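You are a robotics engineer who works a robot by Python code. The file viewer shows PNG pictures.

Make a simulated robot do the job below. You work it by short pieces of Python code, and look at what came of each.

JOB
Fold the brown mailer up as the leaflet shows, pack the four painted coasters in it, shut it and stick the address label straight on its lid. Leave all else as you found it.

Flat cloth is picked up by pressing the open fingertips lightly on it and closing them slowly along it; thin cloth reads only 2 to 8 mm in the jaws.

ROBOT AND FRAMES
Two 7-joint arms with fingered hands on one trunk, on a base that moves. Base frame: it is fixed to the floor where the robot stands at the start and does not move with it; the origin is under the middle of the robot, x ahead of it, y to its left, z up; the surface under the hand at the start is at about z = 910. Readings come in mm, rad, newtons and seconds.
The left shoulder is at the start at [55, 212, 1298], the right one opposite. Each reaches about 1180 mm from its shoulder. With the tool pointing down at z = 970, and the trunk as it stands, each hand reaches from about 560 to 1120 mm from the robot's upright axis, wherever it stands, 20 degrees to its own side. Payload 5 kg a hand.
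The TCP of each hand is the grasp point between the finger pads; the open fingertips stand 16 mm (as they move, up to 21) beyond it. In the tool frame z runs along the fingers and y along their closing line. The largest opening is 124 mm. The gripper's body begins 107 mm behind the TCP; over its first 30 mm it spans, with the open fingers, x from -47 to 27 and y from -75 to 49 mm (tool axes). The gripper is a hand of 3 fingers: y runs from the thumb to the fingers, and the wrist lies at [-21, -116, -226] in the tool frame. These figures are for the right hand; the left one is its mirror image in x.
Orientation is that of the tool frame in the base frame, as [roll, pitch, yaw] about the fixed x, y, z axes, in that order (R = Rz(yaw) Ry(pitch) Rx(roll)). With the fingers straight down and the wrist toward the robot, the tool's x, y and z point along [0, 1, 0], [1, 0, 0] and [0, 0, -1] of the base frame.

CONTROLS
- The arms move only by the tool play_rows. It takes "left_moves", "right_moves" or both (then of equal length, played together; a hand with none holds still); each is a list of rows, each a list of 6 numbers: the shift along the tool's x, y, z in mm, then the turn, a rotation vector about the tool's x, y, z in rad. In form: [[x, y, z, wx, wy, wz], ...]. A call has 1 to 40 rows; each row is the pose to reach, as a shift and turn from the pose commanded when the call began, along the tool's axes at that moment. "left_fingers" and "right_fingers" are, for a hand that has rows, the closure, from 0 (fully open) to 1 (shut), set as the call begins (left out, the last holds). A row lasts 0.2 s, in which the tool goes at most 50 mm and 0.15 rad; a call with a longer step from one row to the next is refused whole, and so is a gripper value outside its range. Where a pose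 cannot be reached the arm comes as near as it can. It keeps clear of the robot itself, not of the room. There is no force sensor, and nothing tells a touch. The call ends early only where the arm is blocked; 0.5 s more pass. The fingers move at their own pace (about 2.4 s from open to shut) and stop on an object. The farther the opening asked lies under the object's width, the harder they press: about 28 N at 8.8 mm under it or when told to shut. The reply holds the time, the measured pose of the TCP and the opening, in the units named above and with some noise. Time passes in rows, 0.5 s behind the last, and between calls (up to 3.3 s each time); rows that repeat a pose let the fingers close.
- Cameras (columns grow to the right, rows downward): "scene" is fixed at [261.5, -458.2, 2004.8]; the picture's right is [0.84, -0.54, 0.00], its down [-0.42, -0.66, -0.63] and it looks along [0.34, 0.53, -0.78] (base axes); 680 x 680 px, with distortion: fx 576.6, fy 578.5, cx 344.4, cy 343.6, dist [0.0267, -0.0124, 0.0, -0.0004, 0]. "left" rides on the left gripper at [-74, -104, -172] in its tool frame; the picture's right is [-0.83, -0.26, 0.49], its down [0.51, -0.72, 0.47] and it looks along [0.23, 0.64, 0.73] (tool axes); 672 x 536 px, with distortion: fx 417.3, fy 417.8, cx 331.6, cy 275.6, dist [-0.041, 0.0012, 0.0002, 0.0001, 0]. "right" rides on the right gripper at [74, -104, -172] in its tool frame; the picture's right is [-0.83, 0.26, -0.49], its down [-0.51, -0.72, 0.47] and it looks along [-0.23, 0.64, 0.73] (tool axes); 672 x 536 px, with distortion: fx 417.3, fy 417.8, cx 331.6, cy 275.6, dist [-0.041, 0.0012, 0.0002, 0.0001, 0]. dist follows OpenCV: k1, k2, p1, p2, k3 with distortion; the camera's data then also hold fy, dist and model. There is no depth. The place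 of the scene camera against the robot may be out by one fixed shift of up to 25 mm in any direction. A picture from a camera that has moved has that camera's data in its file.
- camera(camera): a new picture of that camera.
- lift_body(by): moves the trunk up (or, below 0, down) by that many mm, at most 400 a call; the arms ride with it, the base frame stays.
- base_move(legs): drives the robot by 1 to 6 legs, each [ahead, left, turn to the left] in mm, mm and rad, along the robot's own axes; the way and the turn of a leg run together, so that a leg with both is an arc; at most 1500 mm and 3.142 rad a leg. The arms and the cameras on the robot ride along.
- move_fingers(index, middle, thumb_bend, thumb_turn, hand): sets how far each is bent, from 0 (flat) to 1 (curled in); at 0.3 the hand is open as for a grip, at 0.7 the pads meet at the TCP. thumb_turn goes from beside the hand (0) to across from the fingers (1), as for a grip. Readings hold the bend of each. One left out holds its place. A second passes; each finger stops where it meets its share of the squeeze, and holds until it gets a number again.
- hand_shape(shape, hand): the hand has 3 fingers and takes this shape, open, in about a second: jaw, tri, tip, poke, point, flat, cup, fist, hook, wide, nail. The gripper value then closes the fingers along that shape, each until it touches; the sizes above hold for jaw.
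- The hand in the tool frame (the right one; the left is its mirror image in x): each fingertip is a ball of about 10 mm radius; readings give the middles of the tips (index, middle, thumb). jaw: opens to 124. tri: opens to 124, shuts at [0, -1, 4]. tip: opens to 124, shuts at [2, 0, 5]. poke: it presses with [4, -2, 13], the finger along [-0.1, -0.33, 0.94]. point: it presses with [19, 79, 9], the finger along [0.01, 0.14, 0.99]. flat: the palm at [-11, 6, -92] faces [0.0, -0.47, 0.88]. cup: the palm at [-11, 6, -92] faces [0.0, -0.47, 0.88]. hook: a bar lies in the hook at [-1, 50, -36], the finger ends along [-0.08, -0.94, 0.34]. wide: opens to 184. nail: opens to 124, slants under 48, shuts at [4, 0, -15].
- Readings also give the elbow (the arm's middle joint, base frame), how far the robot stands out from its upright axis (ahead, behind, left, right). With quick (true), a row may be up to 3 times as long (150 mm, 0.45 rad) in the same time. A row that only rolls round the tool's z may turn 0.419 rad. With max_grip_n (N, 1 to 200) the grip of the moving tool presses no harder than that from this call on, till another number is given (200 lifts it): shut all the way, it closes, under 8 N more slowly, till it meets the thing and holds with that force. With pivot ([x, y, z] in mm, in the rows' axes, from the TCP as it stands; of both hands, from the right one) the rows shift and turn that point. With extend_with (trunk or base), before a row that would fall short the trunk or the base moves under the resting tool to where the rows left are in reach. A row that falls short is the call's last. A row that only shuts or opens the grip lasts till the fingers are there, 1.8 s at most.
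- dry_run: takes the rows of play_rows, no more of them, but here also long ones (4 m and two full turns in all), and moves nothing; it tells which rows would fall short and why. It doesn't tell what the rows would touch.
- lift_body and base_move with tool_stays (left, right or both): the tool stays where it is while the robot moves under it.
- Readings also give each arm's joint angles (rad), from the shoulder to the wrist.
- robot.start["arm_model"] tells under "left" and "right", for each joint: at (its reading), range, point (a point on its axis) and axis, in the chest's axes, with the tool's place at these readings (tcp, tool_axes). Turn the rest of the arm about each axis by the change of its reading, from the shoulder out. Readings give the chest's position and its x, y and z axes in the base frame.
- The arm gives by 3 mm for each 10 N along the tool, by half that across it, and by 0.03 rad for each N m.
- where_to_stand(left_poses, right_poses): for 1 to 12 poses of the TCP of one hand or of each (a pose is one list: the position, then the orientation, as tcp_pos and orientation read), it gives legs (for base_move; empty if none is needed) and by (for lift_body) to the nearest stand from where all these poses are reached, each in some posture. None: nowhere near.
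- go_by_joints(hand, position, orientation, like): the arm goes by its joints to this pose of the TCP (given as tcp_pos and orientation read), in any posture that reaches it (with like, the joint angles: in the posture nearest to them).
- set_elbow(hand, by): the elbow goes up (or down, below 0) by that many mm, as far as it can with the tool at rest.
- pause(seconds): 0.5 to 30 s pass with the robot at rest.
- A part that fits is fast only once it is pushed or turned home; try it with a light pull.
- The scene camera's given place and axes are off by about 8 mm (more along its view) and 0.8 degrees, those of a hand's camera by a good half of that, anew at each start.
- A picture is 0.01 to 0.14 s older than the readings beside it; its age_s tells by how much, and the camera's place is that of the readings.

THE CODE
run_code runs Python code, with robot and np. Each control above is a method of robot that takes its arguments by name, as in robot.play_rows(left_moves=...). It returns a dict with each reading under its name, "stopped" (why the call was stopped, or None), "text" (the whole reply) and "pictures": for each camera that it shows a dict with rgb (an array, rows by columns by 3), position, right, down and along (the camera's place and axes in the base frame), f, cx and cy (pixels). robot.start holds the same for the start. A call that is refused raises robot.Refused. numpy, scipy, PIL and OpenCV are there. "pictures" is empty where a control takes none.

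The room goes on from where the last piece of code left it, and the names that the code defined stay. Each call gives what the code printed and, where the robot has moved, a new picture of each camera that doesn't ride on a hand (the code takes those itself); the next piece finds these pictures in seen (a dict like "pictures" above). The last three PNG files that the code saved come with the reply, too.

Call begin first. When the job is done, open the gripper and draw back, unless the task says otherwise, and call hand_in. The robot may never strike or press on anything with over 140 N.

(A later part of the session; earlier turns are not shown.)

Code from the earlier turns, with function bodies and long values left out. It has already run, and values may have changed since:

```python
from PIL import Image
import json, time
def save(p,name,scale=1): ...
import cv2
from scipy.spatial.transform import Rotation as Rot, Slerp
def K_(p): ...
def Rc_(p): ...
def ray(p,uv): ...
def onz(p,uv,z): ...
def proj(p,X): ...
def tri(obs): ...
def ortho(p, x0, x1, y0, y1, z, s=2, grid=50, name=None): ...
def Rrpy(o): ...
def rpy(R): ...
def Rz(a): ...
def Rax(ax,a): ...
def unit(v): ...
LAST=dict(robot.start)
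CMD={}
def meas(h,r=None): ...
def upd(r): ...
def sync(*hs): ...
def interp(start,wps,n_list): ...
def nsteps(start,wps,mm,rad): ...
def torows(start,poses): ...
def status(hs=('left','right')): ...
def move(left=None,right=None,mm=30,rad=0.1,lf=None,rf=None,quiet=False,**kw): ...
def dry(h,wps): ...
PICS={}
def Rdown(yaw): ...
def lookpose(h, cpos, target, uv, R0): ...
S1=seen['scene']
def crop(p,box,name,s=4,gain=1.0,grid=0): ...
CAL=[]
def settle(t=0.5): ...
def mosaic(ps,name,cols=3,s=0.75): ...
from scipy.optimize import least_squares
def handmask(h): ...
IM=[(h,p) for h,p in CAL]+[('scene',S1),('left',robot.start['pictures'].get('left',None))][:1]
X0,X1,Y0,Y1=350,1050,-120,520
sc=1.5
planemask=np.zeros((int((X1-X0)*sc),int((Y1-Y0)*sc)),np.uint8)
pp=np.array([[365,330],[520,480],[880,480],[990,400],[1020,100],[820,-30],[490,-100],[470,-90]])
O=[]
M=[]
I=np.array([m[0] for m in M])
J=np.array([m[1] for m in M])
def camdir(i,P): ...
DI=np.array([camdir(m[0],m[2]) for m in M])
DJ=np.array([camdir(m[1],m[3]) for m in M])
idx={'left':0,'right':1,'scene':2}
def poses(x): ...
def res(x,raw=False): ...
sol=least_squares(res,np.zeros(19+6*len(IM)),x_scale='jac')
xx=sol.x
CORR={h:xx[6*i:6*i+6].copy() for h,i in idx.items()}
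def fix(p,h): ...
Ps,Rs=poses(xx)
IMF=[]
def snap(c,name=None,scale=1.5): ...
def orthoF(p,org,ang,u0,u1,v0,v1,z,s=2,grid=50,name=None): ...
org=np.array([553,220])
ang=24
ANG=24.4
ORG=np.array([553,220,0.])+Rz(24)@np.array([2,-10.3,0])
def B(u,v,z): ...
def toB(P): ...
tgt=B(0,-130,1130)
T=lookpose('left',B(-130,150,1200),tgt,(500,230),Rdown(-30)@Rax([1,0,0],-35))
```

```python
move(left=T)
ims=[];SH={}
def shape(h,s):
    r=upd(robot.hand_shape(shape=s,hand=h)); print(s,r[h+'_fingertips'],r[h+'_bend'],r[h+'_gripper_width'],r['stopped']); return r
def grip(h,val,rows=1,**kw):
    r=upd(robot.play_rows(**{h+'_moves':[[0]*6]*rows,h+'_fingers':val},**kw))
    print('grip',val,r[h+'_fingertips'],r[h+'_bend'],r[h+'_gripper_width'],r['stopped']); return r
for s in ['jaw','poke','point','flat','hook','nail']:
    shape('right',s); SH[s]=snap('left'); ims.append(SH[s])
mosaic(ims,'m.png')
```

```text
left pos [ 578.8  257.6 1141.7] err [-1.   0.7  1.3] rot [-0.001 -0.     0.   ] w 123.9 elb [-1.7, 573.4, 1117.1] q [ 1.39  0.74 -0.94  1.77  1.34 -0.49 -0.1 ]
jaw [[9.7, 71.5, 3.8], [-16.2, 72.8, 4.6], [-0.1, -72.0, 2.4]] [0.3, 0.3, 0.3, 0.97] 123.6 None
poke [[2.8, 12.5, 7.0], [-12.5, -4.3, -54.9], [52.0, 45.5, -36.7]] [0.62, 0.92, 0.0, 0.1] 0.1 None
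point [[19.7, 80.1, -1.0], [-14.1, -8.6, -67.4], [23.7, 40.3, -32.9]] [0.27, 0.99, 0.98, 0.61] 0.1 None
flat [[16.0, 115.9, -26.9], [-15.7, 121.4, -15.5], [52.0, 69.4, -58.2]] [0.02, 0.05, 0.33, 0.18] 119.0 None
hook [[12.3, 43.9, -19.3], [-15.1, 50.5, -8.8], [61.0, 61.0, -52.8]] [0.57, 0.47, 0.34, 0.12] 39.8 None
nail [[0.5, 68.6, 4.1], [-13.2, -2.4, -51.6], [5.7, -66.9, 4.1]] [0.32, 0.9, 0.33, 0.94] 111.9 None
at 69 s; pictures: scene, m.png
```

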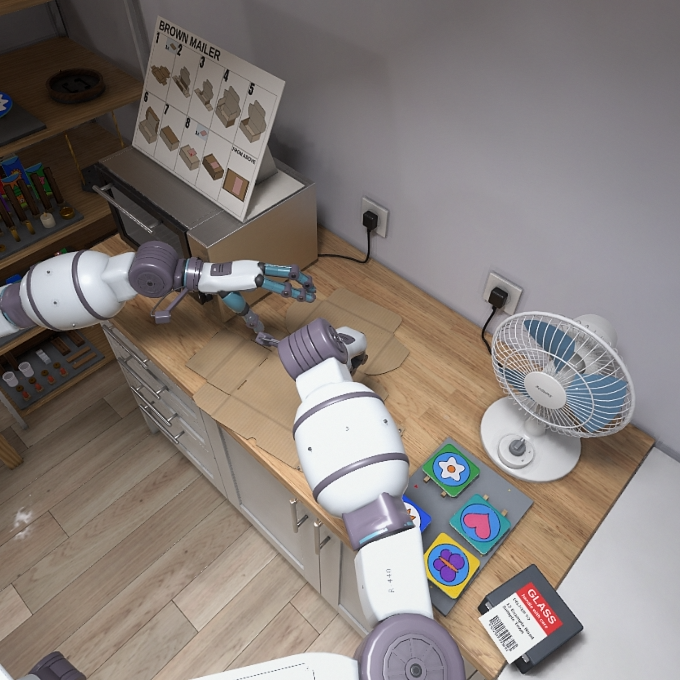

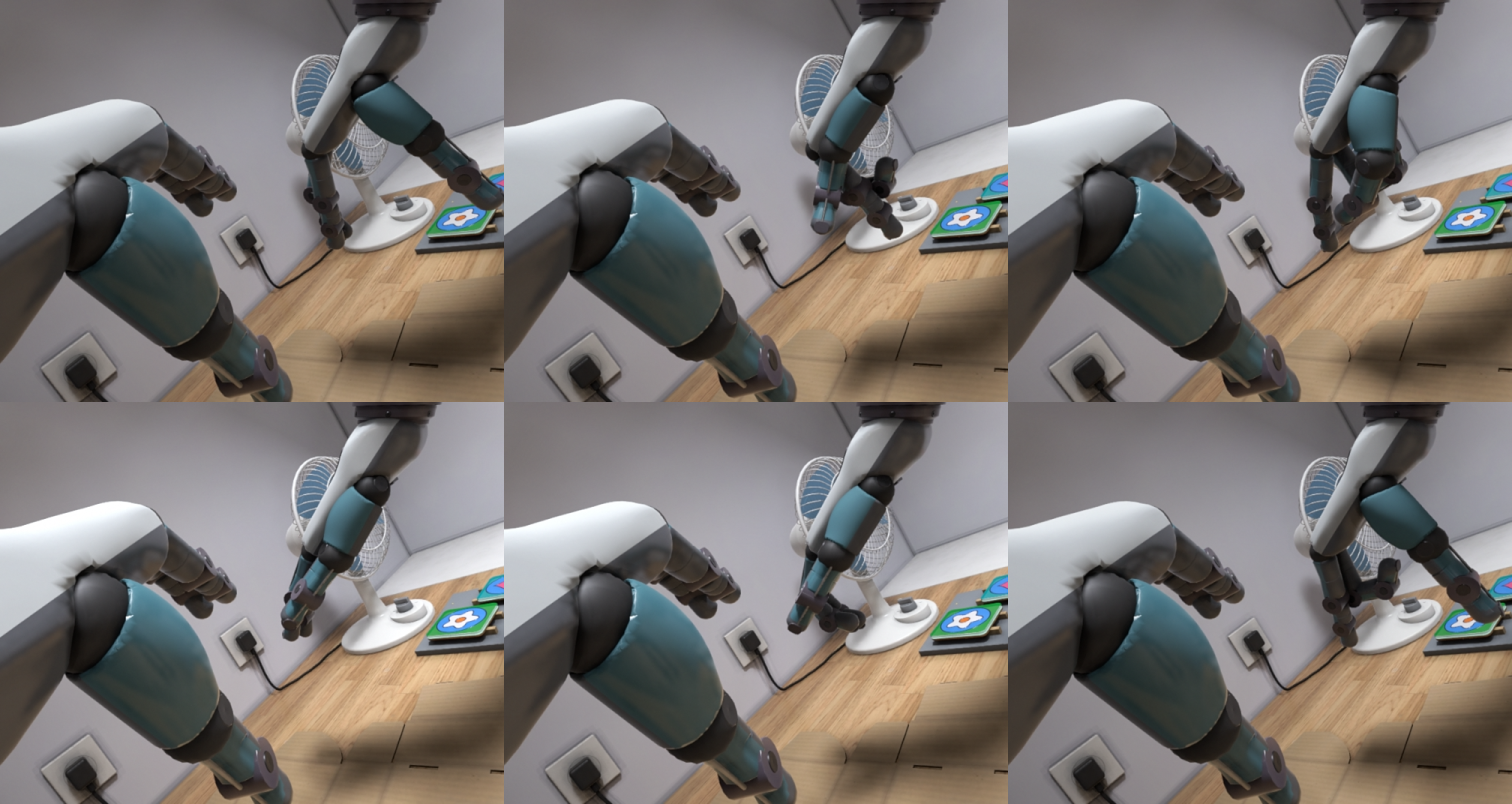

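```python
def planeview(p,o,eu,er,u0,u1,r0,r1,s=3,grid=20,name=None,gain=1.0):
    # picture up = eu, picture left = er
    eu=unit(eu);er=unit(er);R=np.array([eu,er,np.cross(eu,er)]).T
    q=dict(p); q['position']=R.T@(p['position']-o)
    for k in ('right','down','along'): q[k]=R.T@p[k]
    q['rgb']=np.clip(p['rgb']*gain,0,255).astype(np.uint8)
    return ortho(q,u0,u1,r0,r1,0,s,grid,name)
def toolview(p,h='right',x=0):
    t,R=p['tcp'][h]
    im=planeview(p,t+R@[x,0,0],-R[:,2],R[:,1],-40,200,-110,130,s=2,gain=1.6)
    for tp in p['tips'][h]: cv2.circle(im,(int((130-tp[1])*2),int((200+tp[2])*2)),20,(0,255,0),1)
    return im
move(left=(CMD['left'][0]+Rz(ANG)@[-20,0,-50],CMD['left'][1]))
ims=[]
for g in [0,0.4,0.6,0.75,0.9,1.0]:
    grip('right',g); SH['nail%g'%g]=snap('left'); ims.append(toolview(SH['nail%g'%g]))
Image.fromarray(np.vstack([np.hstack(ims[:3]),np.hstack(ims[3:])])).save('a.png')
ims=[]
shape('right','jaw')
for g in [0,0.5,0.8,1.0]:
    grip('right',g); SH['jaw%g'%g]=snap('left'); ims.append(toolview(SH['jaw%g'%g]))
for s in ['poke','point']:
    shape('right',s); SH[s]=snap('left'); ims.append(toolview(SH[s]))
Image.fromarray(np.vstack([np.hstack(ims[:3]),np.hstack(ims[3:])])).save('b.png')
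```

```text
left pos [ 560.3  247.3 1093. ] err [-1.3 -1.4  2.6] rot [-0.     0.001  0.002] w 123.9 elb [-23.4, 574.0, 1094.1] q [ 1.31  0.76 -0.94  1.81  1.28 -0.44 -0.09]
grip 0 [[0.0, 70.9, 2.6], [-13.4, -4.5, -55.3], [0.0, -72.9, 2.0]] [0.3, 0.93, 0.3, 0.97] 124.2 None
grip 0.4 [[0.2, 46.7, 5.0], [-13.0, -4.1, -56.2], [0.7, -47.9, 3.6]] [0.45, 0.93, 0.45, 1.0] 76.4 None
grip 0.6 [[2.9, 35.2, -13.2], [-13.0, -4.1, -56.2], [1.8, -34.8, -14.9]] [0.63, 0.93, 0.44, 1.0] 49.8 None
grip 0.75 [[3.7, 24.6, -15.4], [-13.0, -4.6, -55.9], [2.9, -27.0, -16.1]] [0.71, 0.93, 0.5, 1.0] 31.9 None
grip 0.9 [[4.9, 15.0, -14.9], [-12.9, -4.3, -57.3], [3.6, -16.5, -17.0]] [0.74, 0.93, 0.5, 1.0] 12.6 None
grip 1.0 [[5.7, 6.6, -14.0], [-13.7, -4.0, -57.9], [2.9, -9.4, -16.7]] [0.76, 0.93, 0.55, 1.0] 0.3 None
jaw [[8.2, 69.1, 4.4], [-16.1, 63.3, 4.2], [0.4, -67.9, 3.2]] [0.32, 0.36, 0.33, 1.0] 112.6 None
grip 0 [[8.4, 71.8, 4.2], [-16.3, 71.4, 5.4], [0.1, -71.8, 2.4]] [0.31, 0.3, 0.34, 0.98] 115.1 None
grip 0.5 [[9.3, 39.3, 5.3], [-14.3, 40.6, 5.0], [0.1, -40.7, 2.6]] [0.5, 0.5, 0.5, 1.0] 61.0 None
grip 0.8 [[8.0, 20.2, 4.2], [-15.1, 20.6, 3.9], [0.3, -19.2, 2.9]] [0.64, 0.63, 0.62, 1.0] 24.8 None
grip 1.0 [[8.9, 6.8, 4.8], [-15.0, 6.0, 4.5], [0.6, -8.7, 3.8]] [0.7, 0.71, 0.7, 1.0] 0.0 None
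poke [[4.2, 7.2, 5.6], [-13.2, -4.1, -54.4], [16.8, -0.7, -43.3]] [0.66, 0.91, 1.0, 0.9] 0.0 None
point [[18.1, 77.3, 2.6], [-14.2, -10.0, -63.1], [24.0, 40.8, -32.5]] [0.26, 0.96, 0.99, 0.64] 0.0 None
at 87 s; pictures: scene, a.png, b.png
```

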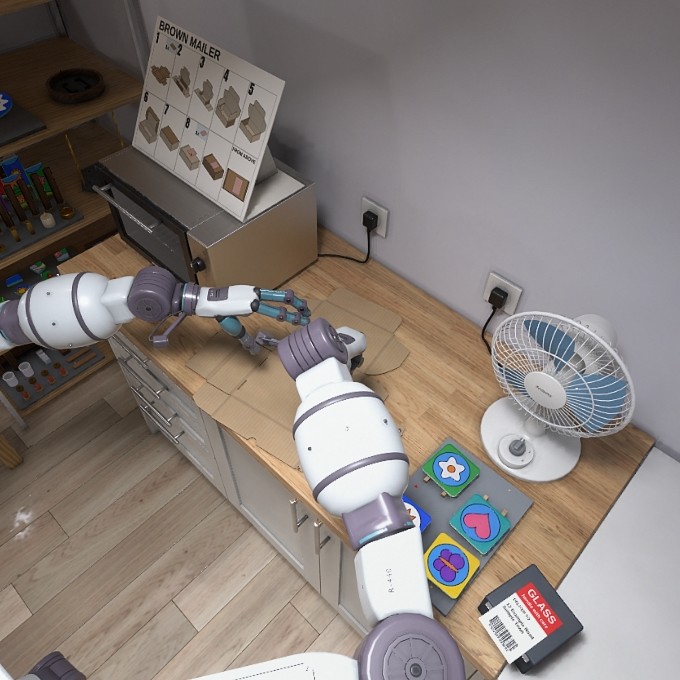

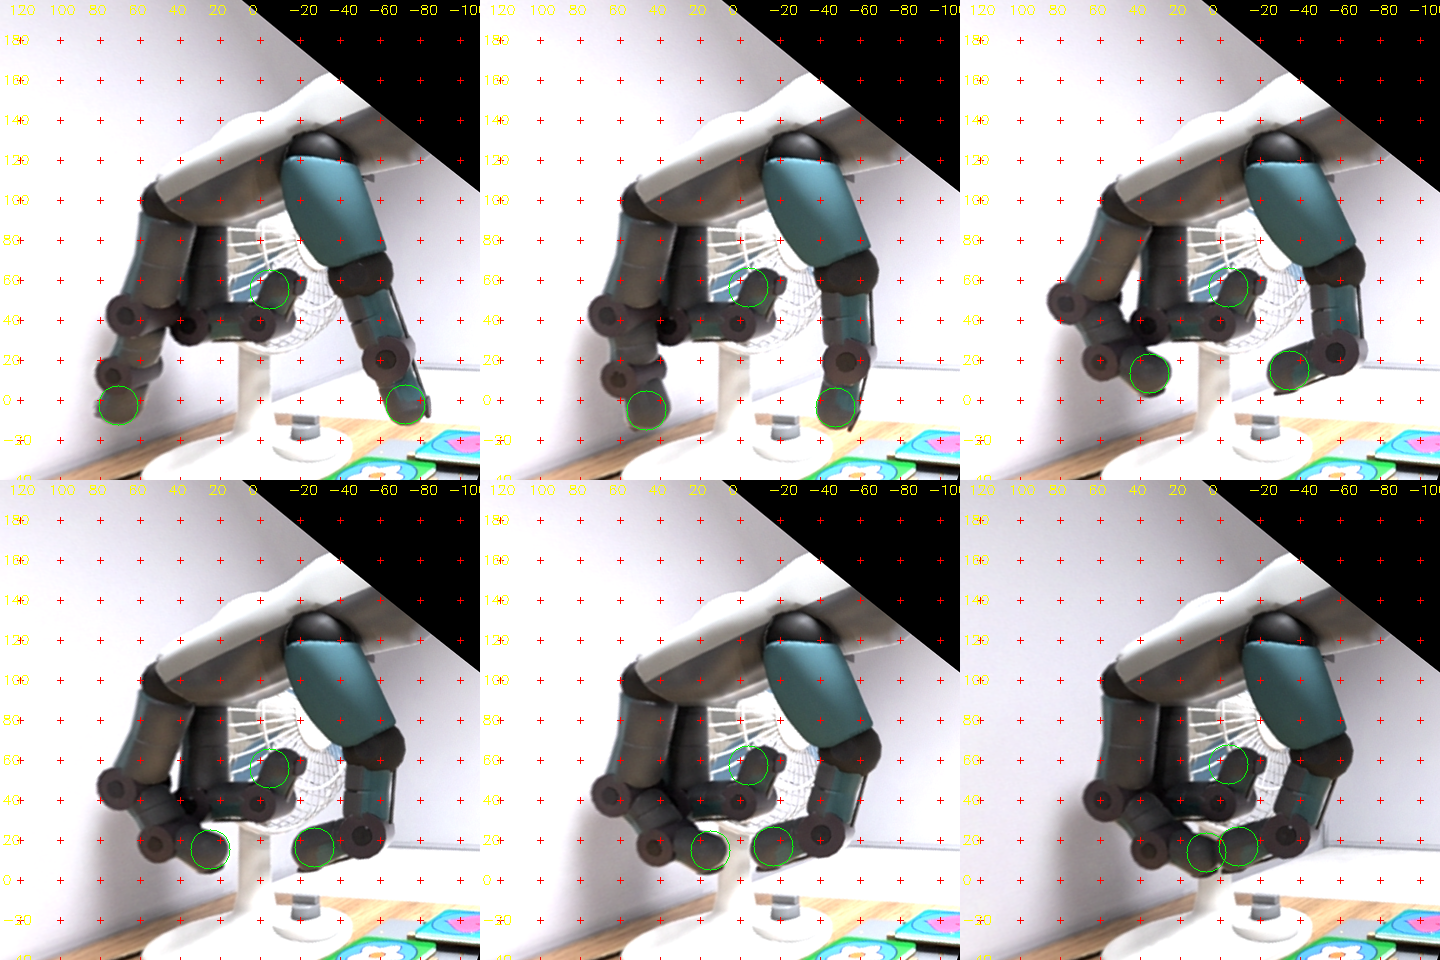

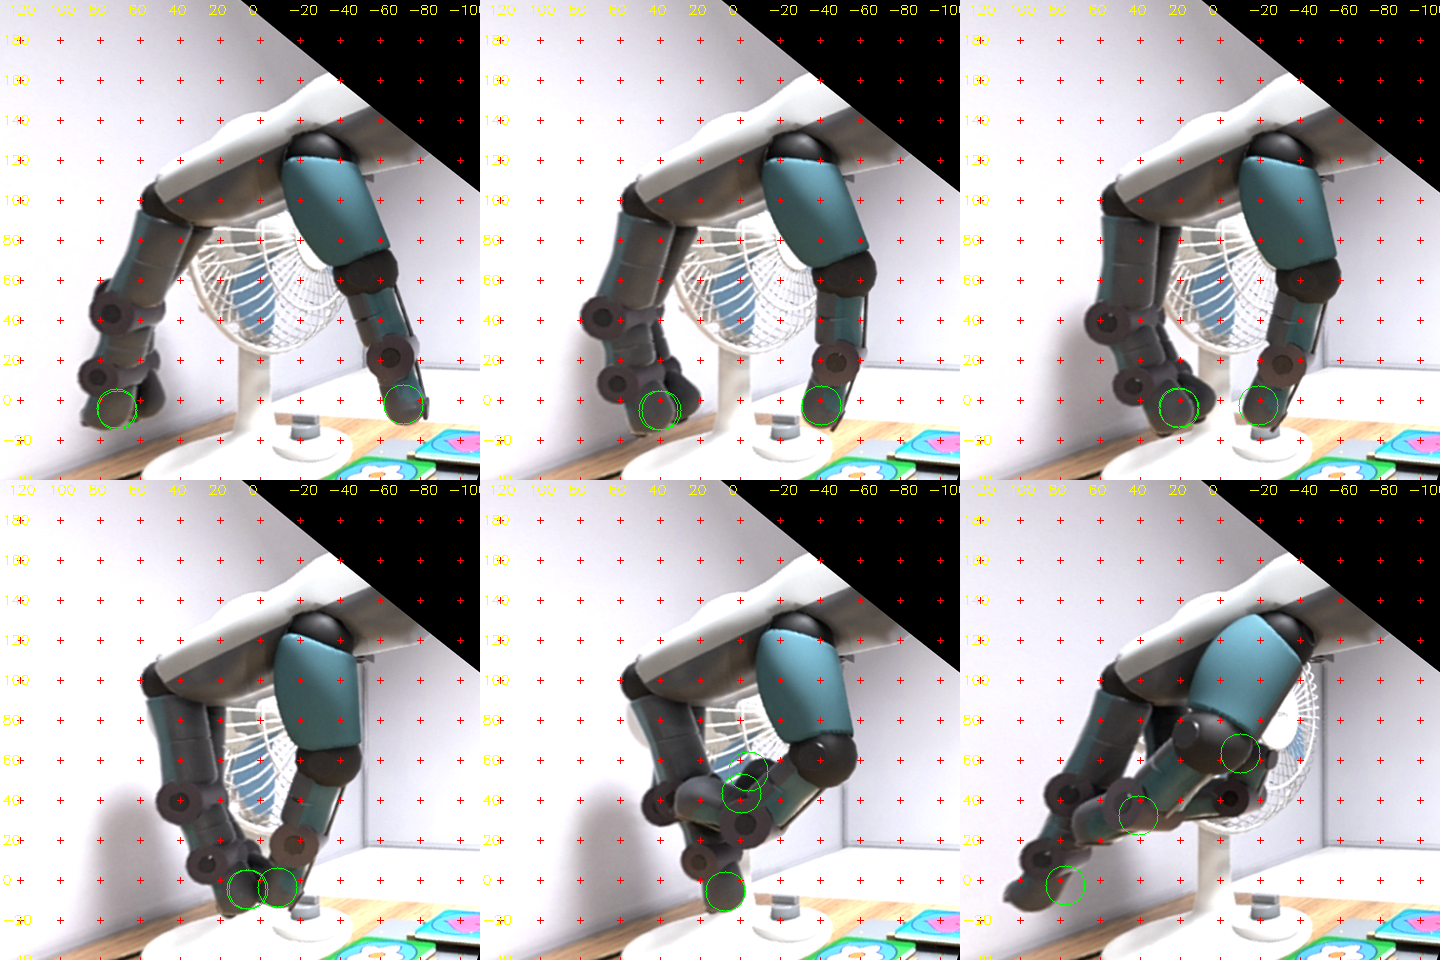

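```python
SC=IMF[-1]
X,e=tri([(SC,(543,389)),(IMF[9],((1*504+0+ (975-504))/0.75-672,(462-402)/0.75))]); print('hub',X,toB(X),e)
def marks(p,pts,name,s=1.5,box=None):
    im=crop(p,box or (0,0,p['rgb'].shape[1],p['rgb'].shape[0]),None,s).copy(); o=np.array(box[:2]) if box else np.zeros(2)
    for q in np.atleast_2d(proj(p,pts)): cv2.circle(im,tuple(int(round(t)) for t in (q-o)*s),2,(255,0,0),-1)
    if name: Image.fromarray(im).save(name)
    return im
save(IMF[9],'a.png',1.5); save(IMF[6],'b.png',1.5); crop(SC,(440,280,680,520),'c.png',4)
for n,uv,z in [('oven fr bottom',(222,324),911),('oven back bottom',(318,260),911)]: print(n,toB(onz(SC,uv,z)))
for z in [1150,1160,1175]: print(z,toB(onz(SC,[(207,249),(316,182)],z)))
```

```text
hub [ 848.659 -173.204 1191.262] [ 104.889 -469.909 1191.262] [np.float64(0.010967963157866214), np.float64(0.010967963157868577)]
oven fr bottom [ 76.406 264.892 911.   ]
oven back bottom [399.744 200.304 911.   ]
1150 [[  80.737  267.327 1150.   ]
 [ 411.548  211.607 1150.   ]]
1160 [[  73.138  258.565 1160.   ]
 [ 400.03   203.505 1160.   ]]
1175 [[  61.74   245.422 1175.   ]
 [ 382.754  191.353 1175.   ]]
at 87 s; pictures: a.png, b.png, c.png
```

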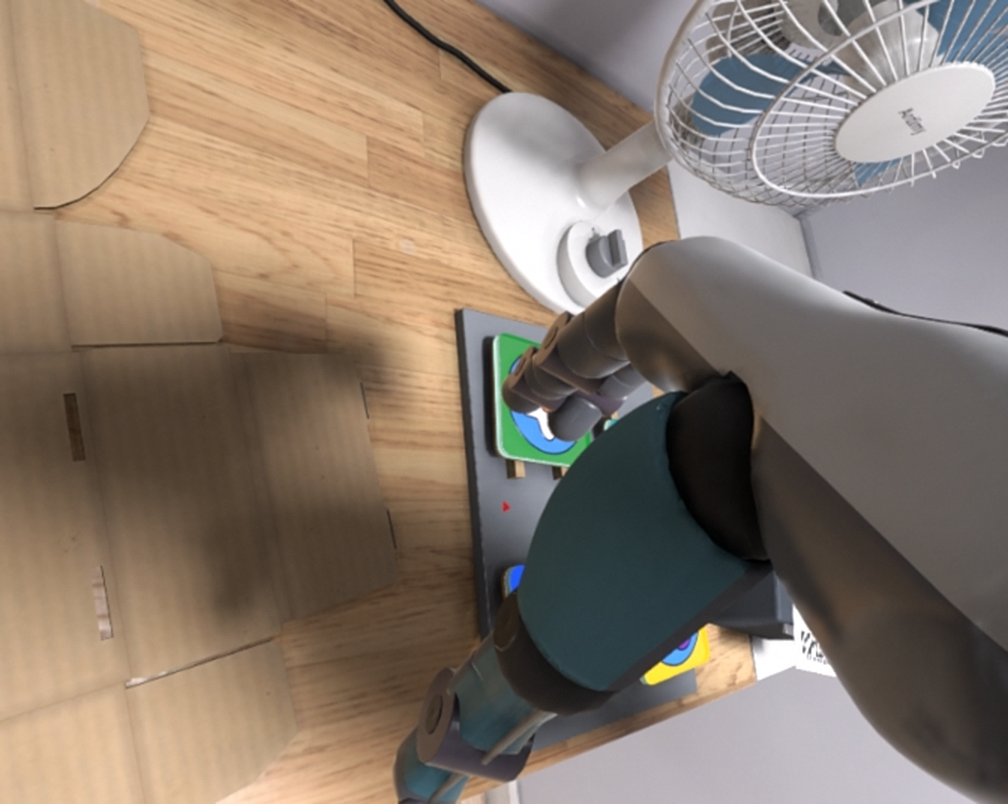

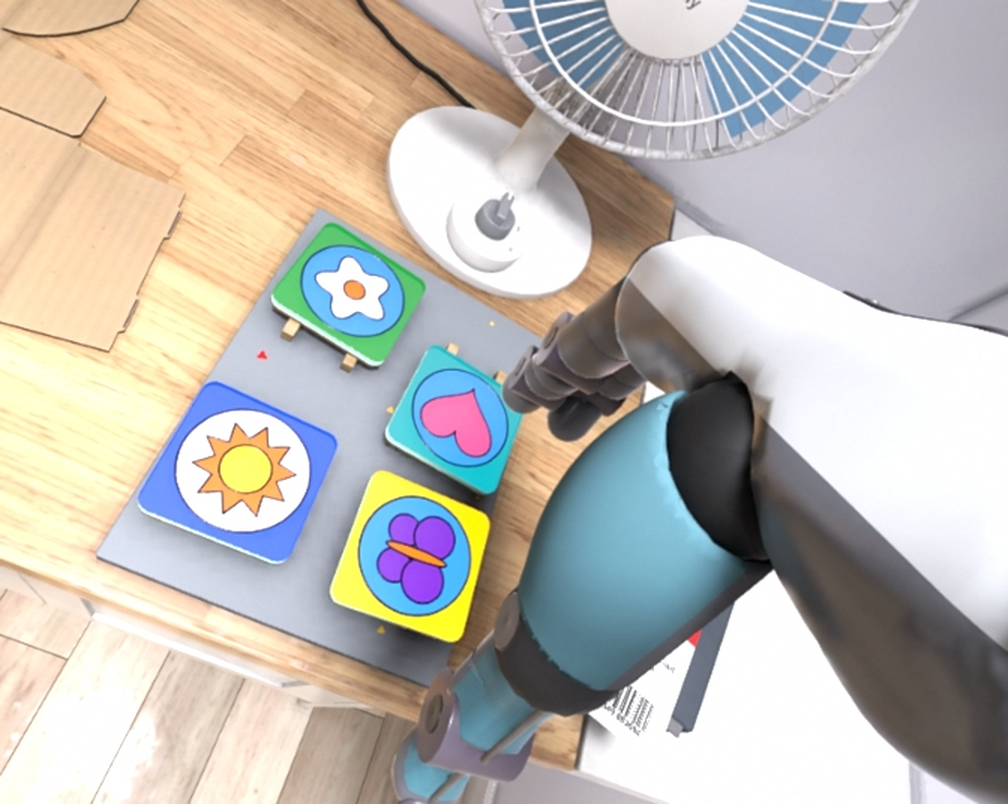

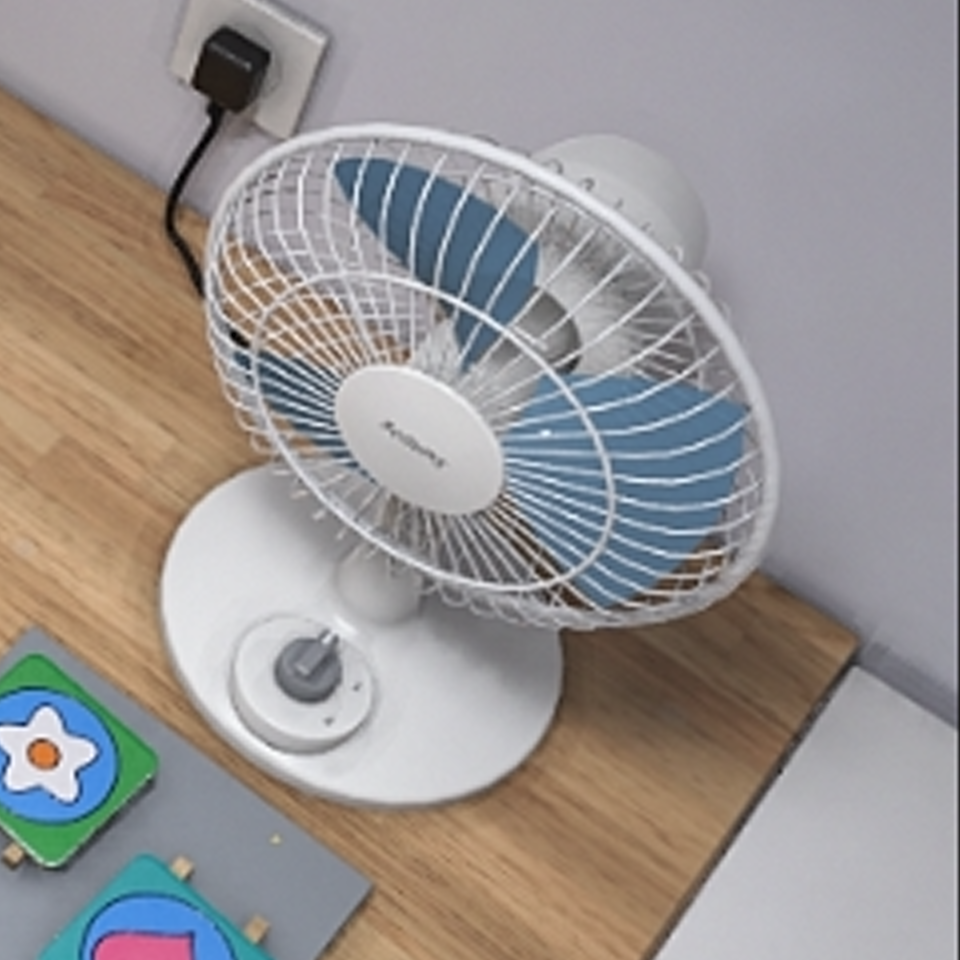

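```python
CA=14.3
def C(d,a,z): return Rz(CA)@np.array([d,a,z],float)
def toC(P): return np.array(P,float)@Rz(CA)
print(toC([849,-173,1191]),toC(B(76,265,911)),toC(B(400,203,911)),toC(ORG),toC([[766,546,1437],[619,511,1175]]),toC([B(-114,182,0),B(-154,-47,0)]))
ZT=911.5
def boxd(P,lo,hi):
    d=np.maximum(np.array(lo)-P,P-np.array(hi)); return np.linalg.norm(np.maximum(d,0),axis=-1)+np.minimum(d.max(-1),0)
def obst(P):
    Q=toC(P); f=toC([849,-173,1191])
    rr=np.hypot(Q[:,1]-f[1],Q[:,2]-f[2])-142; aa=np.maximum(f[0]-5-Q[:,0],Q[:,0]-f[0]-200)
    return {'oven':boxd(Q,[590,338,900],[960,800,1158]),'leaf':boxd(Q,[715,335,1150],[900,790,1445]),
            'fan':np.hypot(np.maximum(rr,0),np.maximum(aa,0))+np.minimum(np.maximum(rr,aa),0),
            'counter':boxd(Q,[435,-1200,0],[1100,950,ZT]),'mat':boxd(Q,[450,-490,900],[750,-240,945]),'wall':1040-Q[:,0]}
def spheres(h,T,elbow=None):
    p,R=T; s=1 if h=='right' else -1
    L=[(-21,-116,-226,68),(74,-104,-172,24),(-15,-80,-175,42),(-10,-45,-140,36),(-8,0,-115,34),(-5,40,-100,28),(10,-35,-95,26),(40,-105,-185,14)]
    P=[p+R@[s*x,y,z] for x,y,z,r in L]; rs=[l[3] for l in L]
    e=np.array(LAST[h+'_elbow'] if elbow is None else elbow); w=P[0]; d=unit(e-w)
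    for t,r in [(80,60),(160,78),(230,78),(330,60),(440,70)]: P.append(w+d*t); rs.append(r)
    return np.array(P),np.array(rs)
def clear(h,wps,show=True):
    wps=wps if isinstance(wps,list) else [wps]
    best={}
    for T in interp(CMD[h],wps,nsteps(CMD[h],wps,30,0.15)):
        P,rs=spheres(h,T)
        for k,d in obst(P).items():
            i=np.argmin(d-rs)
            if k not in best or (d-rs)[i]<best[k][0]: best[k]=(round(float((d-rs)[i])),int(i))
    o='left' if h=='right' else 'right'
    P2,r2=spheres(o,CMD[o]); dd=min((np.linalg.norm(spheres(h,T)[0][:,None]-P2,axis=2)-rs[:,None]-r2).min() for T in interp(CMD[h],wps,nsteps(CMD[h],wps,30,0.15)))
    best['other']=round(float(dd))
    if show: print('clear',h,best)
    return best
def avg(h,n=6):
    ps=[];Rs=[]
    for i in range(n):
        r=upd(robot.camera(camera=h)); p,R=meas(h); ps.append(p); Rs.append(R)
    return np.mean(ps,0),Rot.from_matrix(Rs).mean().as_matrix(),np.std(ps,0)
t0=time.time(); print(avg('left'),CMD['left'][0],LAST['time_s'],time.time()-t0)
```

```text
[ 779.964 -377.342 1191.   ] [622.262 340.998 911.   ] [952.114 336.778 911.   ] [593.912  66.777   0.   ] [[ 877.128  339.881 1437.   ]
 [ 726.037  342.275 1175.   ]] [[449.762 225.965   0.   ]
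 [450.541  -6.501   0.   ]]
(array([ 560.2,  249.9, 1093.2]), array([[ 0.524,  0.644,  0.557],
       [ 0.851, -0.375, -0.367],
       [-0.027,  0.666, -0.745]]), array([0., 0., 0.])) [ 561.566  248.688 1090.37 ] 87.1 8.493457555770874
at 87 s; pictures: none, as the robot has not moved
```

```python
def avg(hs=('left','right'),n=5):
    if isinstance(hs,str): hs=[hs]
    D={h:([],[],[]) for h in hs}
    for i in range(n):
        upd(robot.pause(seconds=0.5))
        for h in hs:
            p,R=meas(h); D[h][0].append(p); D[h][1].append(R); D[h][2].append(LAST[h+'_fingertips'])
    return {h:(np.mean(D[h][0],0),Rot.from_matrix(D[h][1]).mean().as_matrix(),np.mean(D[h][2],0)) for h in hs}
def resync(*hs,n=6):
    A=avg(hs or ('left','right'),n)
    for h in A:
        print('resync',h,(A[h][0]-CMD[h][0]).round(1),Rot.from_matrix(A[h][1]@CMD[h][1].T).as_rotvec().round(4)); CMD[h]=A[h][:2]
def err(h,n=3):
    p,R,t=avg(h,n)[h]; return p-CMD[h][0],Rot.from_matrix(R@CMD[h][1].T).as_rotvec(),t
def tips(h):
    p,R=meas(h); return p+np.array(LAST[h+'_fingertips'])@R.T
TR=(C(400,-250,1130),Rdown(CA+10)); clear('right',TR); move(right=TR)
TL=[(B(10,20,1060),Rdown(ANG-50)),(B(10,20,945),Rdown(ANG-50))]
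clear('left',TL); dry('left',TL); move(left=TL)
t0=time.time(); resync(); print(time.time()-t0)
print(toB(tips('left')))
```

```text
clear right {'oven': (368, 1), 'leaf': (393, 5), 'fan': (182, 5), 'counter': (221, 12), 'mat': (243, 6), 'wall': (377, 5), 'other': 150}
right pos [ 449.  -143.6 1128.5] err [-0.4 -0.1 -1.5] rot [ 0.001  0.001 -0.004] w 119.0 elb [200.6, -621.2, 1293.3] q [ 1.79  1.42 -1.26  2.36 -1.97  1.29 -2.23]
clear left {'oven': (82, 0), 'leaf': (178, 0), 'fan': (306, 5), 'counter': (102, 6), 'mat': (294, 5), 'wall': (378, 5), 'other': 296}
4 every row is in reach
left fingertips at the last pose, as now bent (base frame): [[619.0, 195.0, 941.0], [631.0, 217.0, 940.0], [494.0, 265.0, 943.0]]
left pos [558.9 233.5 945.9] err [-1.  -0.2  0.9] rot [-0.002 -0.001  0.002] w 123.9 elb [82.7, 523.9, 1128.3] q [ 1.51  0.56 -1.2   1.6   1.1  -1.06  0.18]
resync left [-1.1 -0.4  1. ] [-0.003 -0.001  0.002]
resync right [-0.3 -0.5 -1.2] [-0.     0.003 -0.004]
4.698986768722534
[[ 47.496 -40.213 942.632]
 [ 67.576 -24.476 940.682]
 [-37.67   75.155 944.086]]
at 96 s; pictures: scene
```

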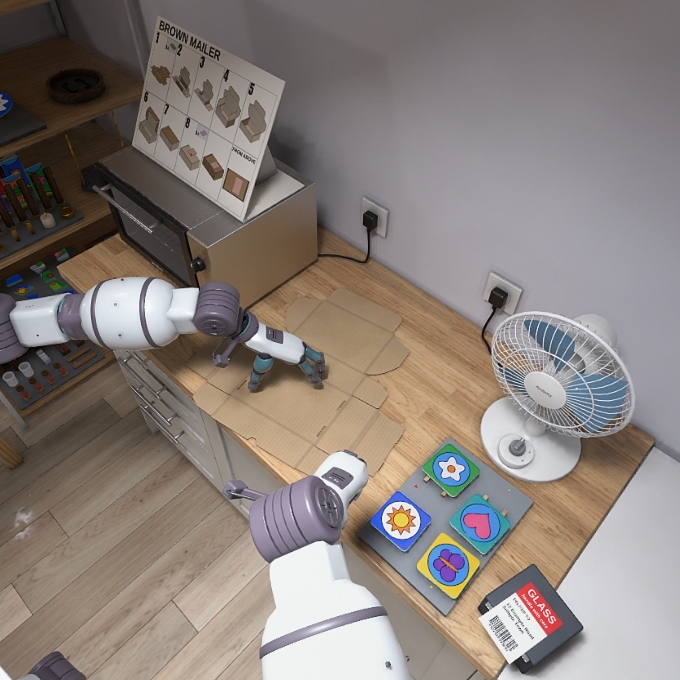

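```python
def dmove(h,d,R=None,**kw): return move(**{h:(CMD[h][0]+np.array(d,float),CMD[h][1] if R is None else R)},**kw)
Rh=Rdown(ANG-50)@Rax([1,0,0],-1.0)
print((Rh@np.array(LAST['left_fingertips']).T)[2])
move(left=(B(10,20,936),Rh),quiet=True)
for z in [934,932,930,928,926.5,925]:
    move(left=(B(10,20,z),Rh),quiet=True)
    e,er,t=err('left',3); print(z,e.round(1),er.round(3),t.round(1).tolist())
    if e[2]>2.5: break
```

```text
[-2.359 -4.243 -3.156]
934 [ 1.9  1.  -1.9] [0.    0.001 0.002] [[-9.3, 71.1, 3.6], [16.2, 72.0, 5.5], [-0.1, -72.0, 1.9]]
932 [ 0.7  0.3 -0.9] [0.    0.001 0.002] [[-9.3, 71.1, 3.6], [16.2, 72.0, 5.5], [-0.1, -72.0, 1.9]]
930 [ 0.1 -0.7 -0.9] [0.    0.001 0.002] [[-9.3, 71.1, 3.6], [16.2, 72.0, 5.5], [-0.1, -72.0, 1.9]]
928 [ 0.5  0.3 -0.2] [0.    0.001 0.002] [[-9.3, 71.1, 3.6], [16.2, 72.0, 5.5], [-0.1, -72.0, 1.9]]
926.5 [ 0.4 -0.   1.4] [-0.001 -0.001  0.002] [[-9.3, 71.1, 3.6], [16.2, 72.0, 5.5], [-0.1, -72.0, 1.9]]
925 [-1.5 -0.   0.9] [-0.002 -0.006  0.001] [[-9.3, 71.1, 3.6], [14.8, 71.8, 5.3], [-0.3, -72.4, 2.4]]
at 109 s; pictures: scene
```

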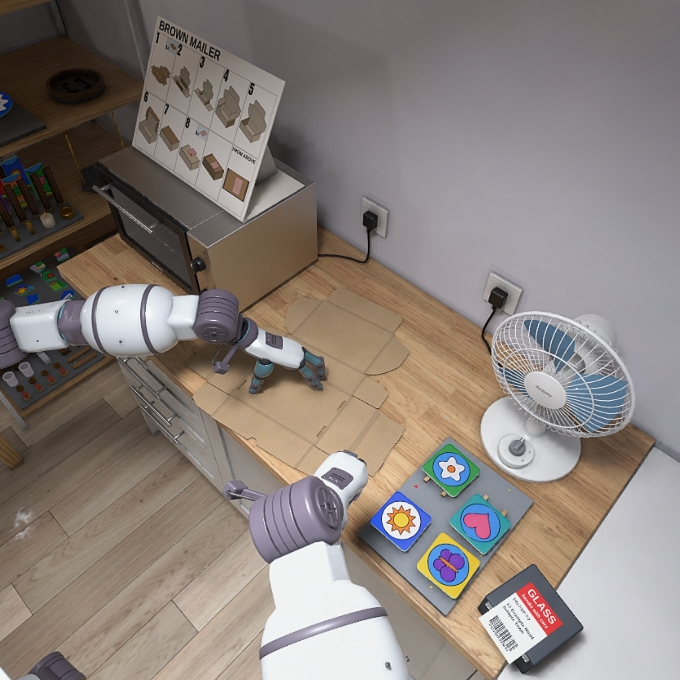

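```python
move(left=(B(10,20,923),Rh),quiet=True)
e,er,t=err('left',3); print(e.round(1),er.round(3),t.round(1).tolist())
def carry(h,o0,a0,o1,a1):
    p,R=CMD[h]; Q=Rz(a1-a0); return (o1+Q@(p-o0),Q@R)
o1=C(547,50,0)
W=[carry('left',ORG,ANG,C(575,52,0),ANG-3),carry('left',ORG,ANG,o1,CA)]
move(left=W,mm=6,rad=0.02)
print(LAST['left_fingertips'])
ORG=o1; ANG=CA; ZB=913.0
def outline():
    L=[]
    def seg(*p): L.append(np.array(p,float))
    seg((-74,-115.5),(-74,115.5),(74,115.5),(74,-115.5),(-74,-115.5))
    for s in (1,-1):
        seg((-74,s*112),(-141,s*112),(-141,s*10)); seg((74,s*112),(142.5,s*112),(142.5,0)); seg((142.5,s*104),(285,s*104),(285,0))
        seg((-75,s*115.5),(-75,s*184),(75,s*184),(75,s*115.5)); seg((-71,s*191),(-69,s*256),(69,s*256),(71,s*191))
        for q in (1,-1): seg((q*24,s*106),(q*54,s*106),(q*54,s*111),(q*24,s*111),(q*24,s*106))
    return L
def top(p,name=None,z=None,box=(-170,360,-290,290),s=2,draw=True,gain=1.0):
    q=dict(p); q['rgb']=np.clip(p['rgb']*gain,0,255).astype(np.uint8)
    im=orthoF(q,ORG,ANG,*box,z or ZB,s=s)
    if draw:
        for l in (outline() if draw is True else outline()[:1]): cv2.polylines(im,[np.round(np.c_[(box[3]-l[:,1])*s,(box[1]-l[:,0])*s]*8).astype(np.int32)],False,(0,120,255),1,cv2.LINE_AA,3)
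    if name: Image.fromarray(im).save(name)
    return im
top(snap('scene'),'a.png');
```

```text
[-1.6 -0.1  2.9] [-0.002 -0.01   0.   ] [[-9.3, 71.1, 3.6], [15.7, 71.9, 4.7], [-0.6, -70.6, 1.8]]
left pos [524.3 206.6 927.5] err [1.8 1.2 4.5] rot [ 0.001 -0.004  0.007] w 112.7 elb [64.9, 530.8, 1117.1] q [ 1.47  0.59 -1.22  1.67  1.16 -1.01  0.03]
[[-9.3, 71.1, 3.6], [14.4, 72.0, 4.3], [-1.3, -66.0, 2.8]]
at 114 s; pictures: scene, a.png
```

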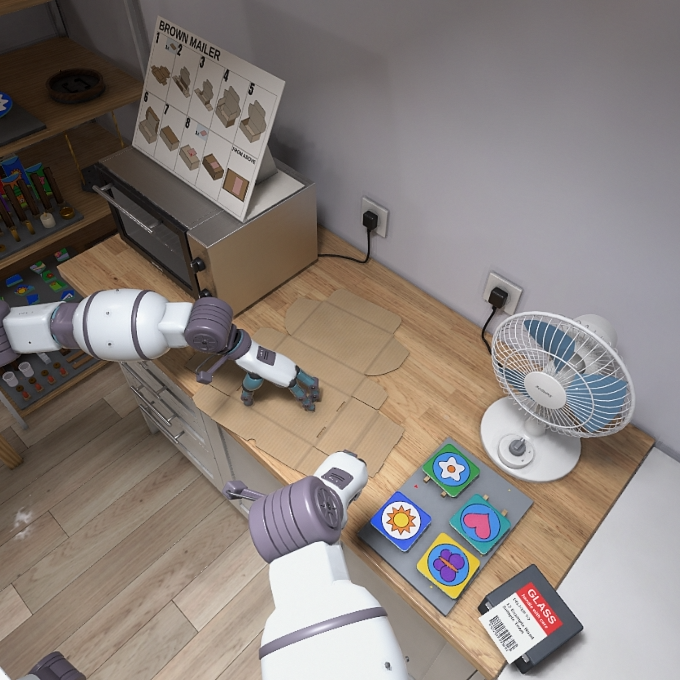

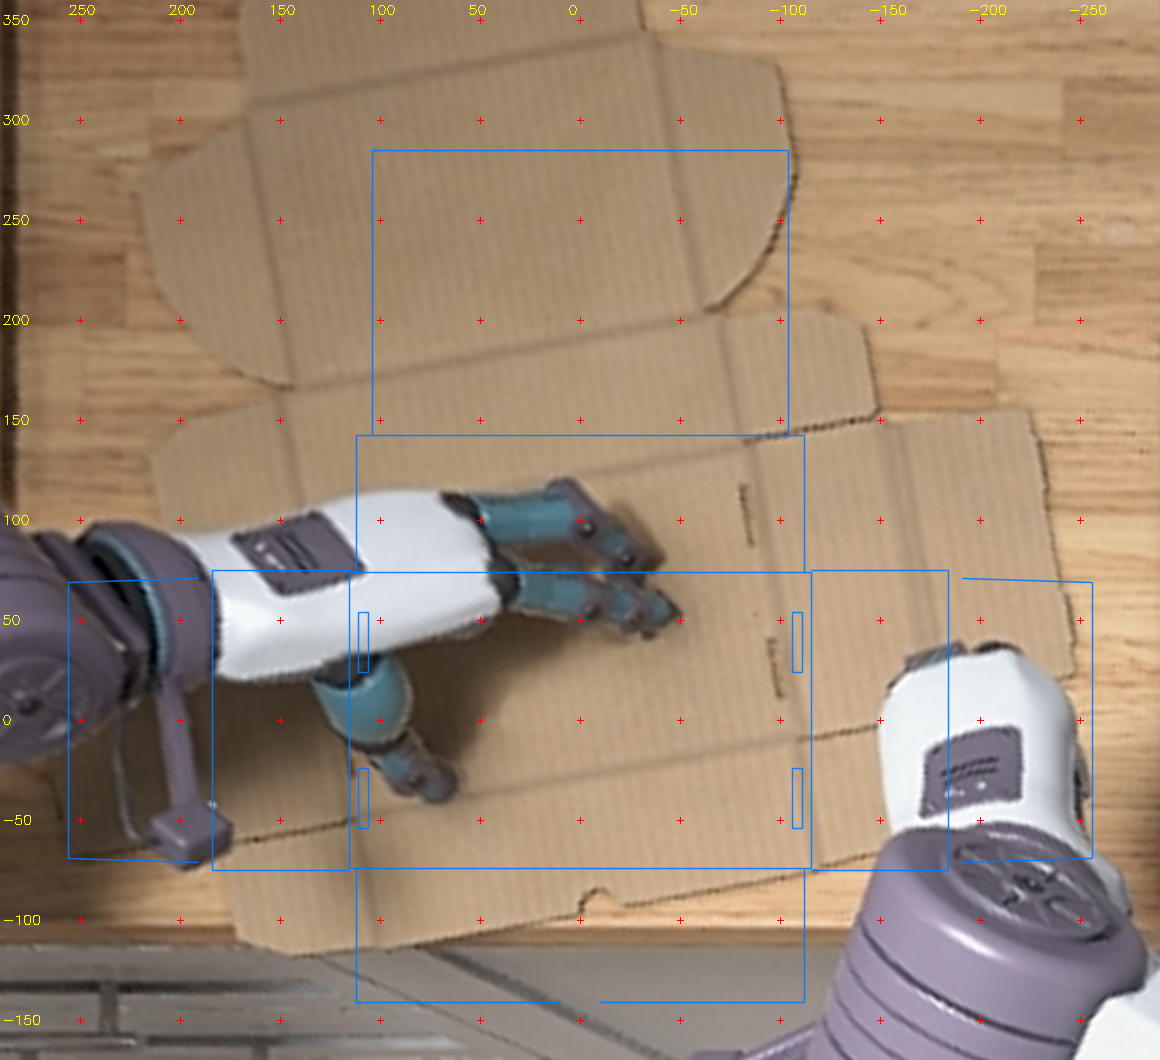

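```python
ANG=24.4; ORG=np.array([559.016,211.404,0])
dmove('left',[0,0,25],mm=10)
top(snap('scene'),'a.png')
def toolzoom(p,h='right',x=0):
    t,R=p['tcp'][h]
    im=planeview(p,t+R@[x,0,0],-R[:,2],R[:,1],-25,55,-80,80,s=8,grid=10,gain=1.3)
    for tp in p['tips'][h]: cv2.circle(im,(int((80-tp[1])*8),int((55+tp[2])*8)),80,(0,255,0),1)
    return im
Image.fromarray(np.vstack([toolzoom(SH['nail0.6'],x=2),toolzoom(SH['jaw0.5'],x=2)])).save('b.png')
```

```text
left pos [522.1 207.4 947.5] err [-0.4  2.  -0.5] rot [ 0.007  0.003 -0.003] w 121.3 elb [67.5, 528.7, 1124.0] q [ 1.5   0.59 -1.21  1.69  1.19 -1.05  0.03]
at 117 s; pictures: scene, a.png, b.png
```

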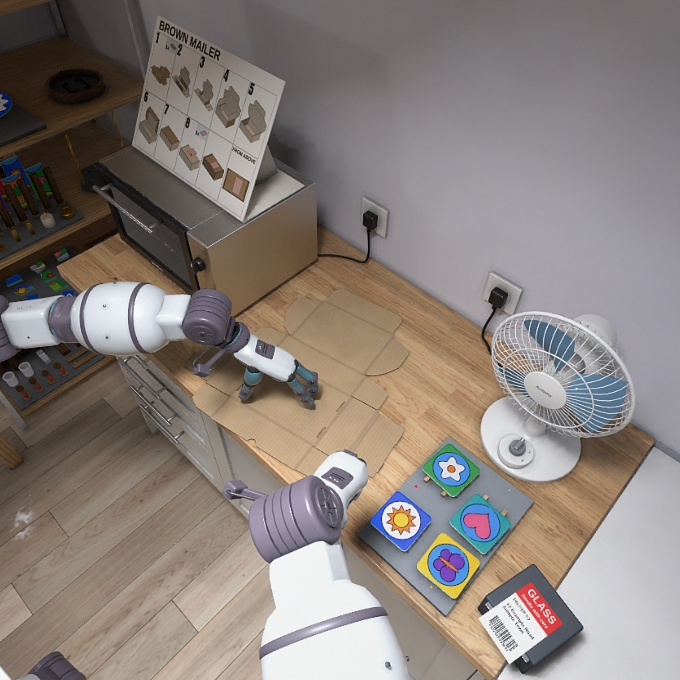

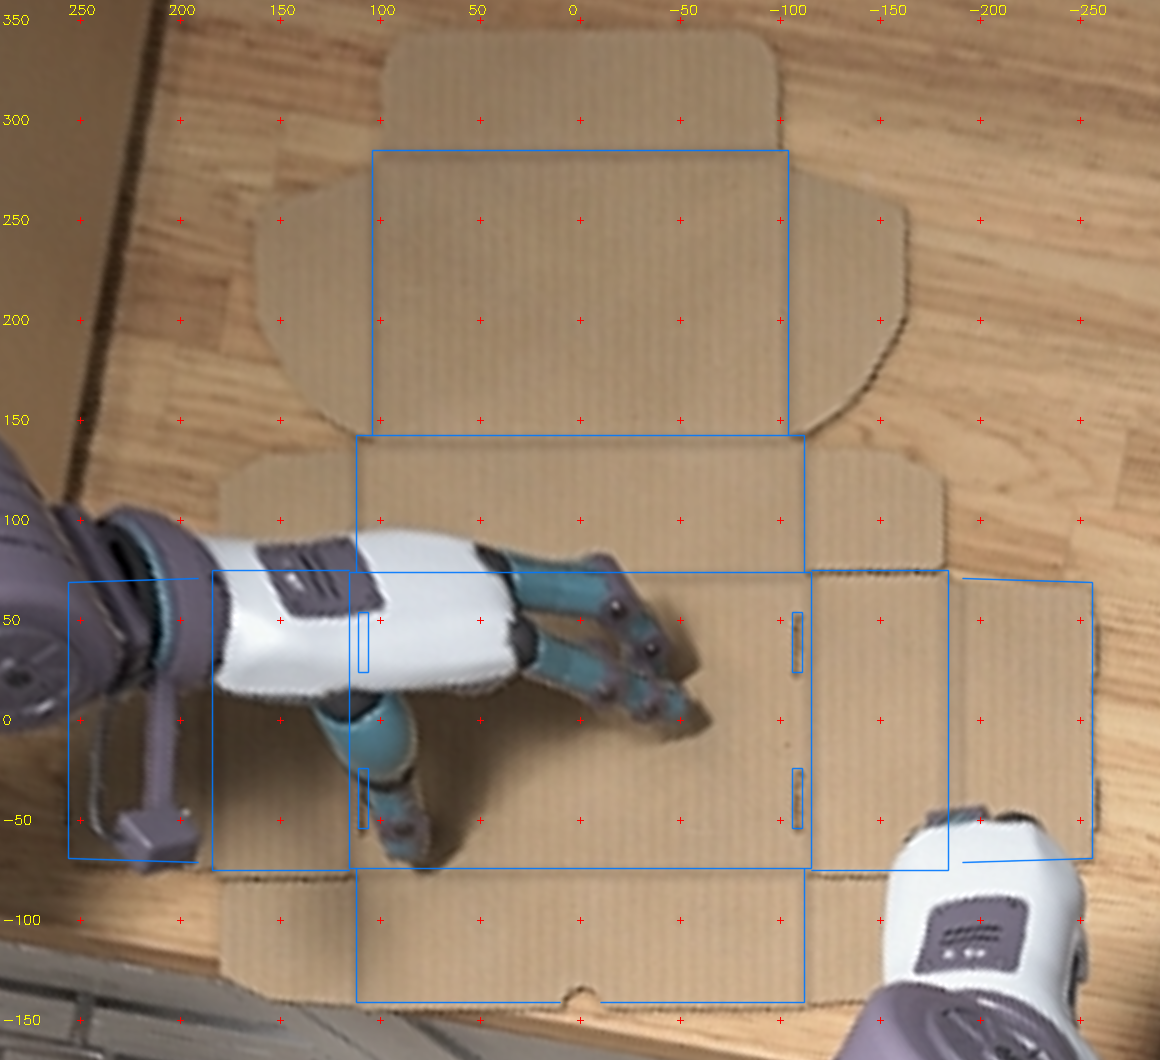

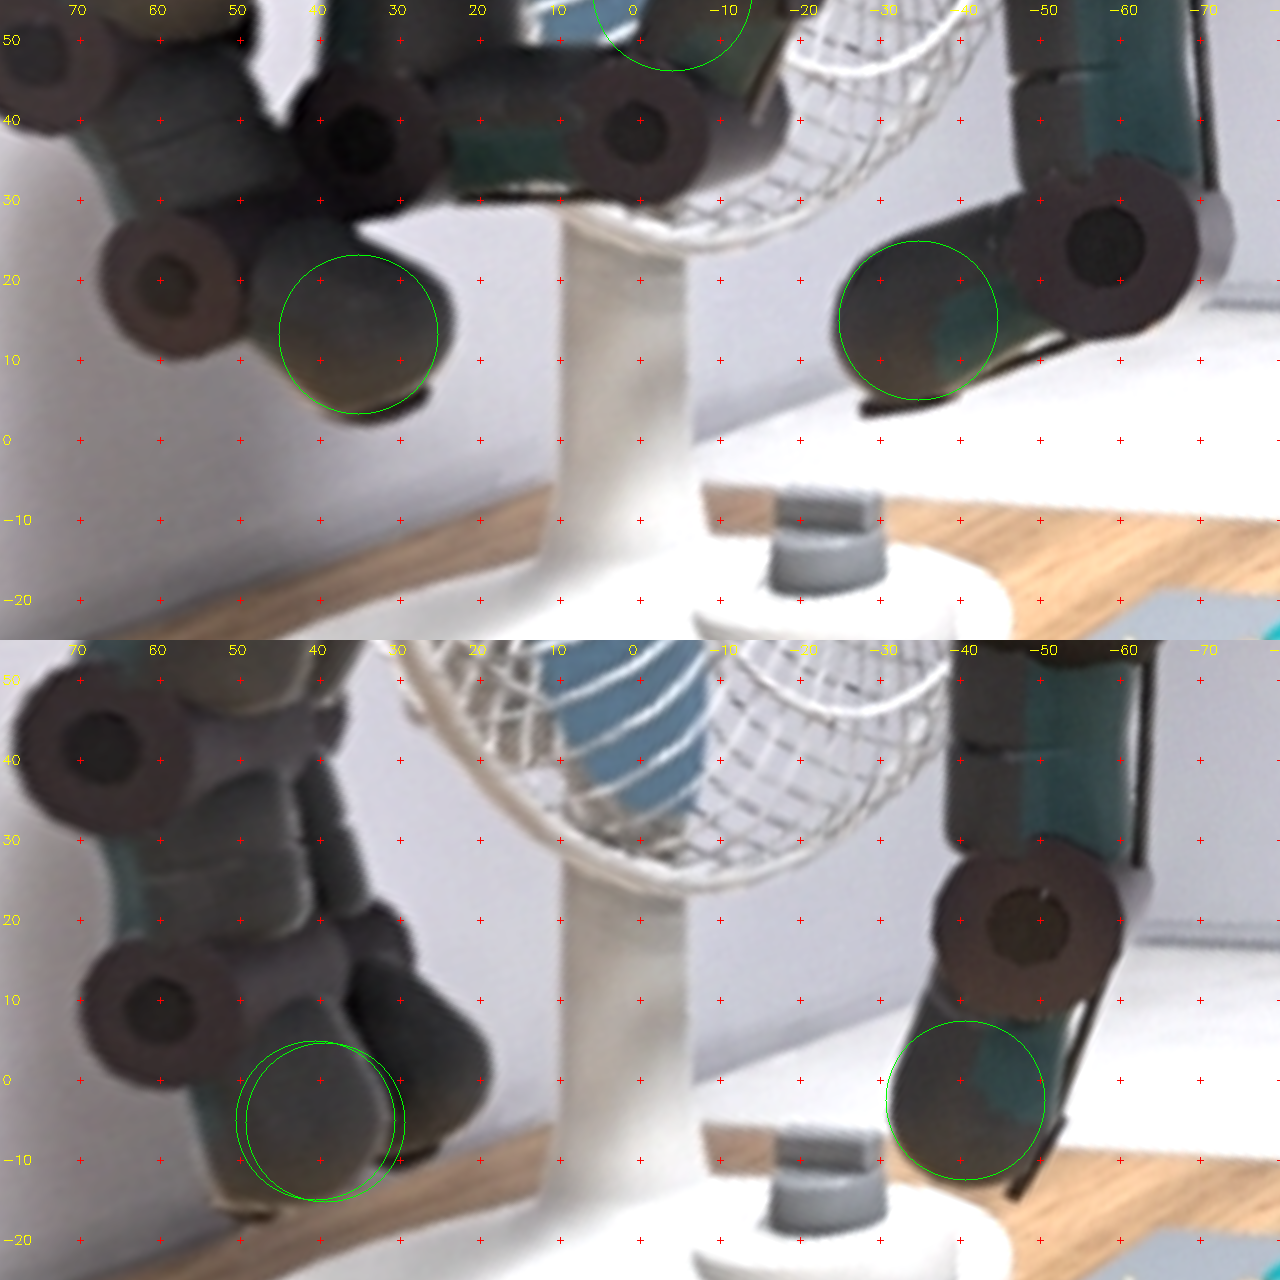

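```python
ims=[orthoF(IMF[k],np.zeros(3),CA,400,500,-150,320,911,s=3,grid=25) for k in (0,1,4,-1)]
Image.fromarray(np.vstack(ims)).save('a.png')
print([toC(IMF[k]['position']) for k in (0,1,4,-1)])
```

```text
[array([ 445.918,  157.984, 1324.002]), array([ 525.247,  136.814, 1244.104]), array([ 462.617,   16.383, 1195.209]), array([ 124.737, -496.505, 1994.11 ])]
at 117 s; pictures: a.png
```

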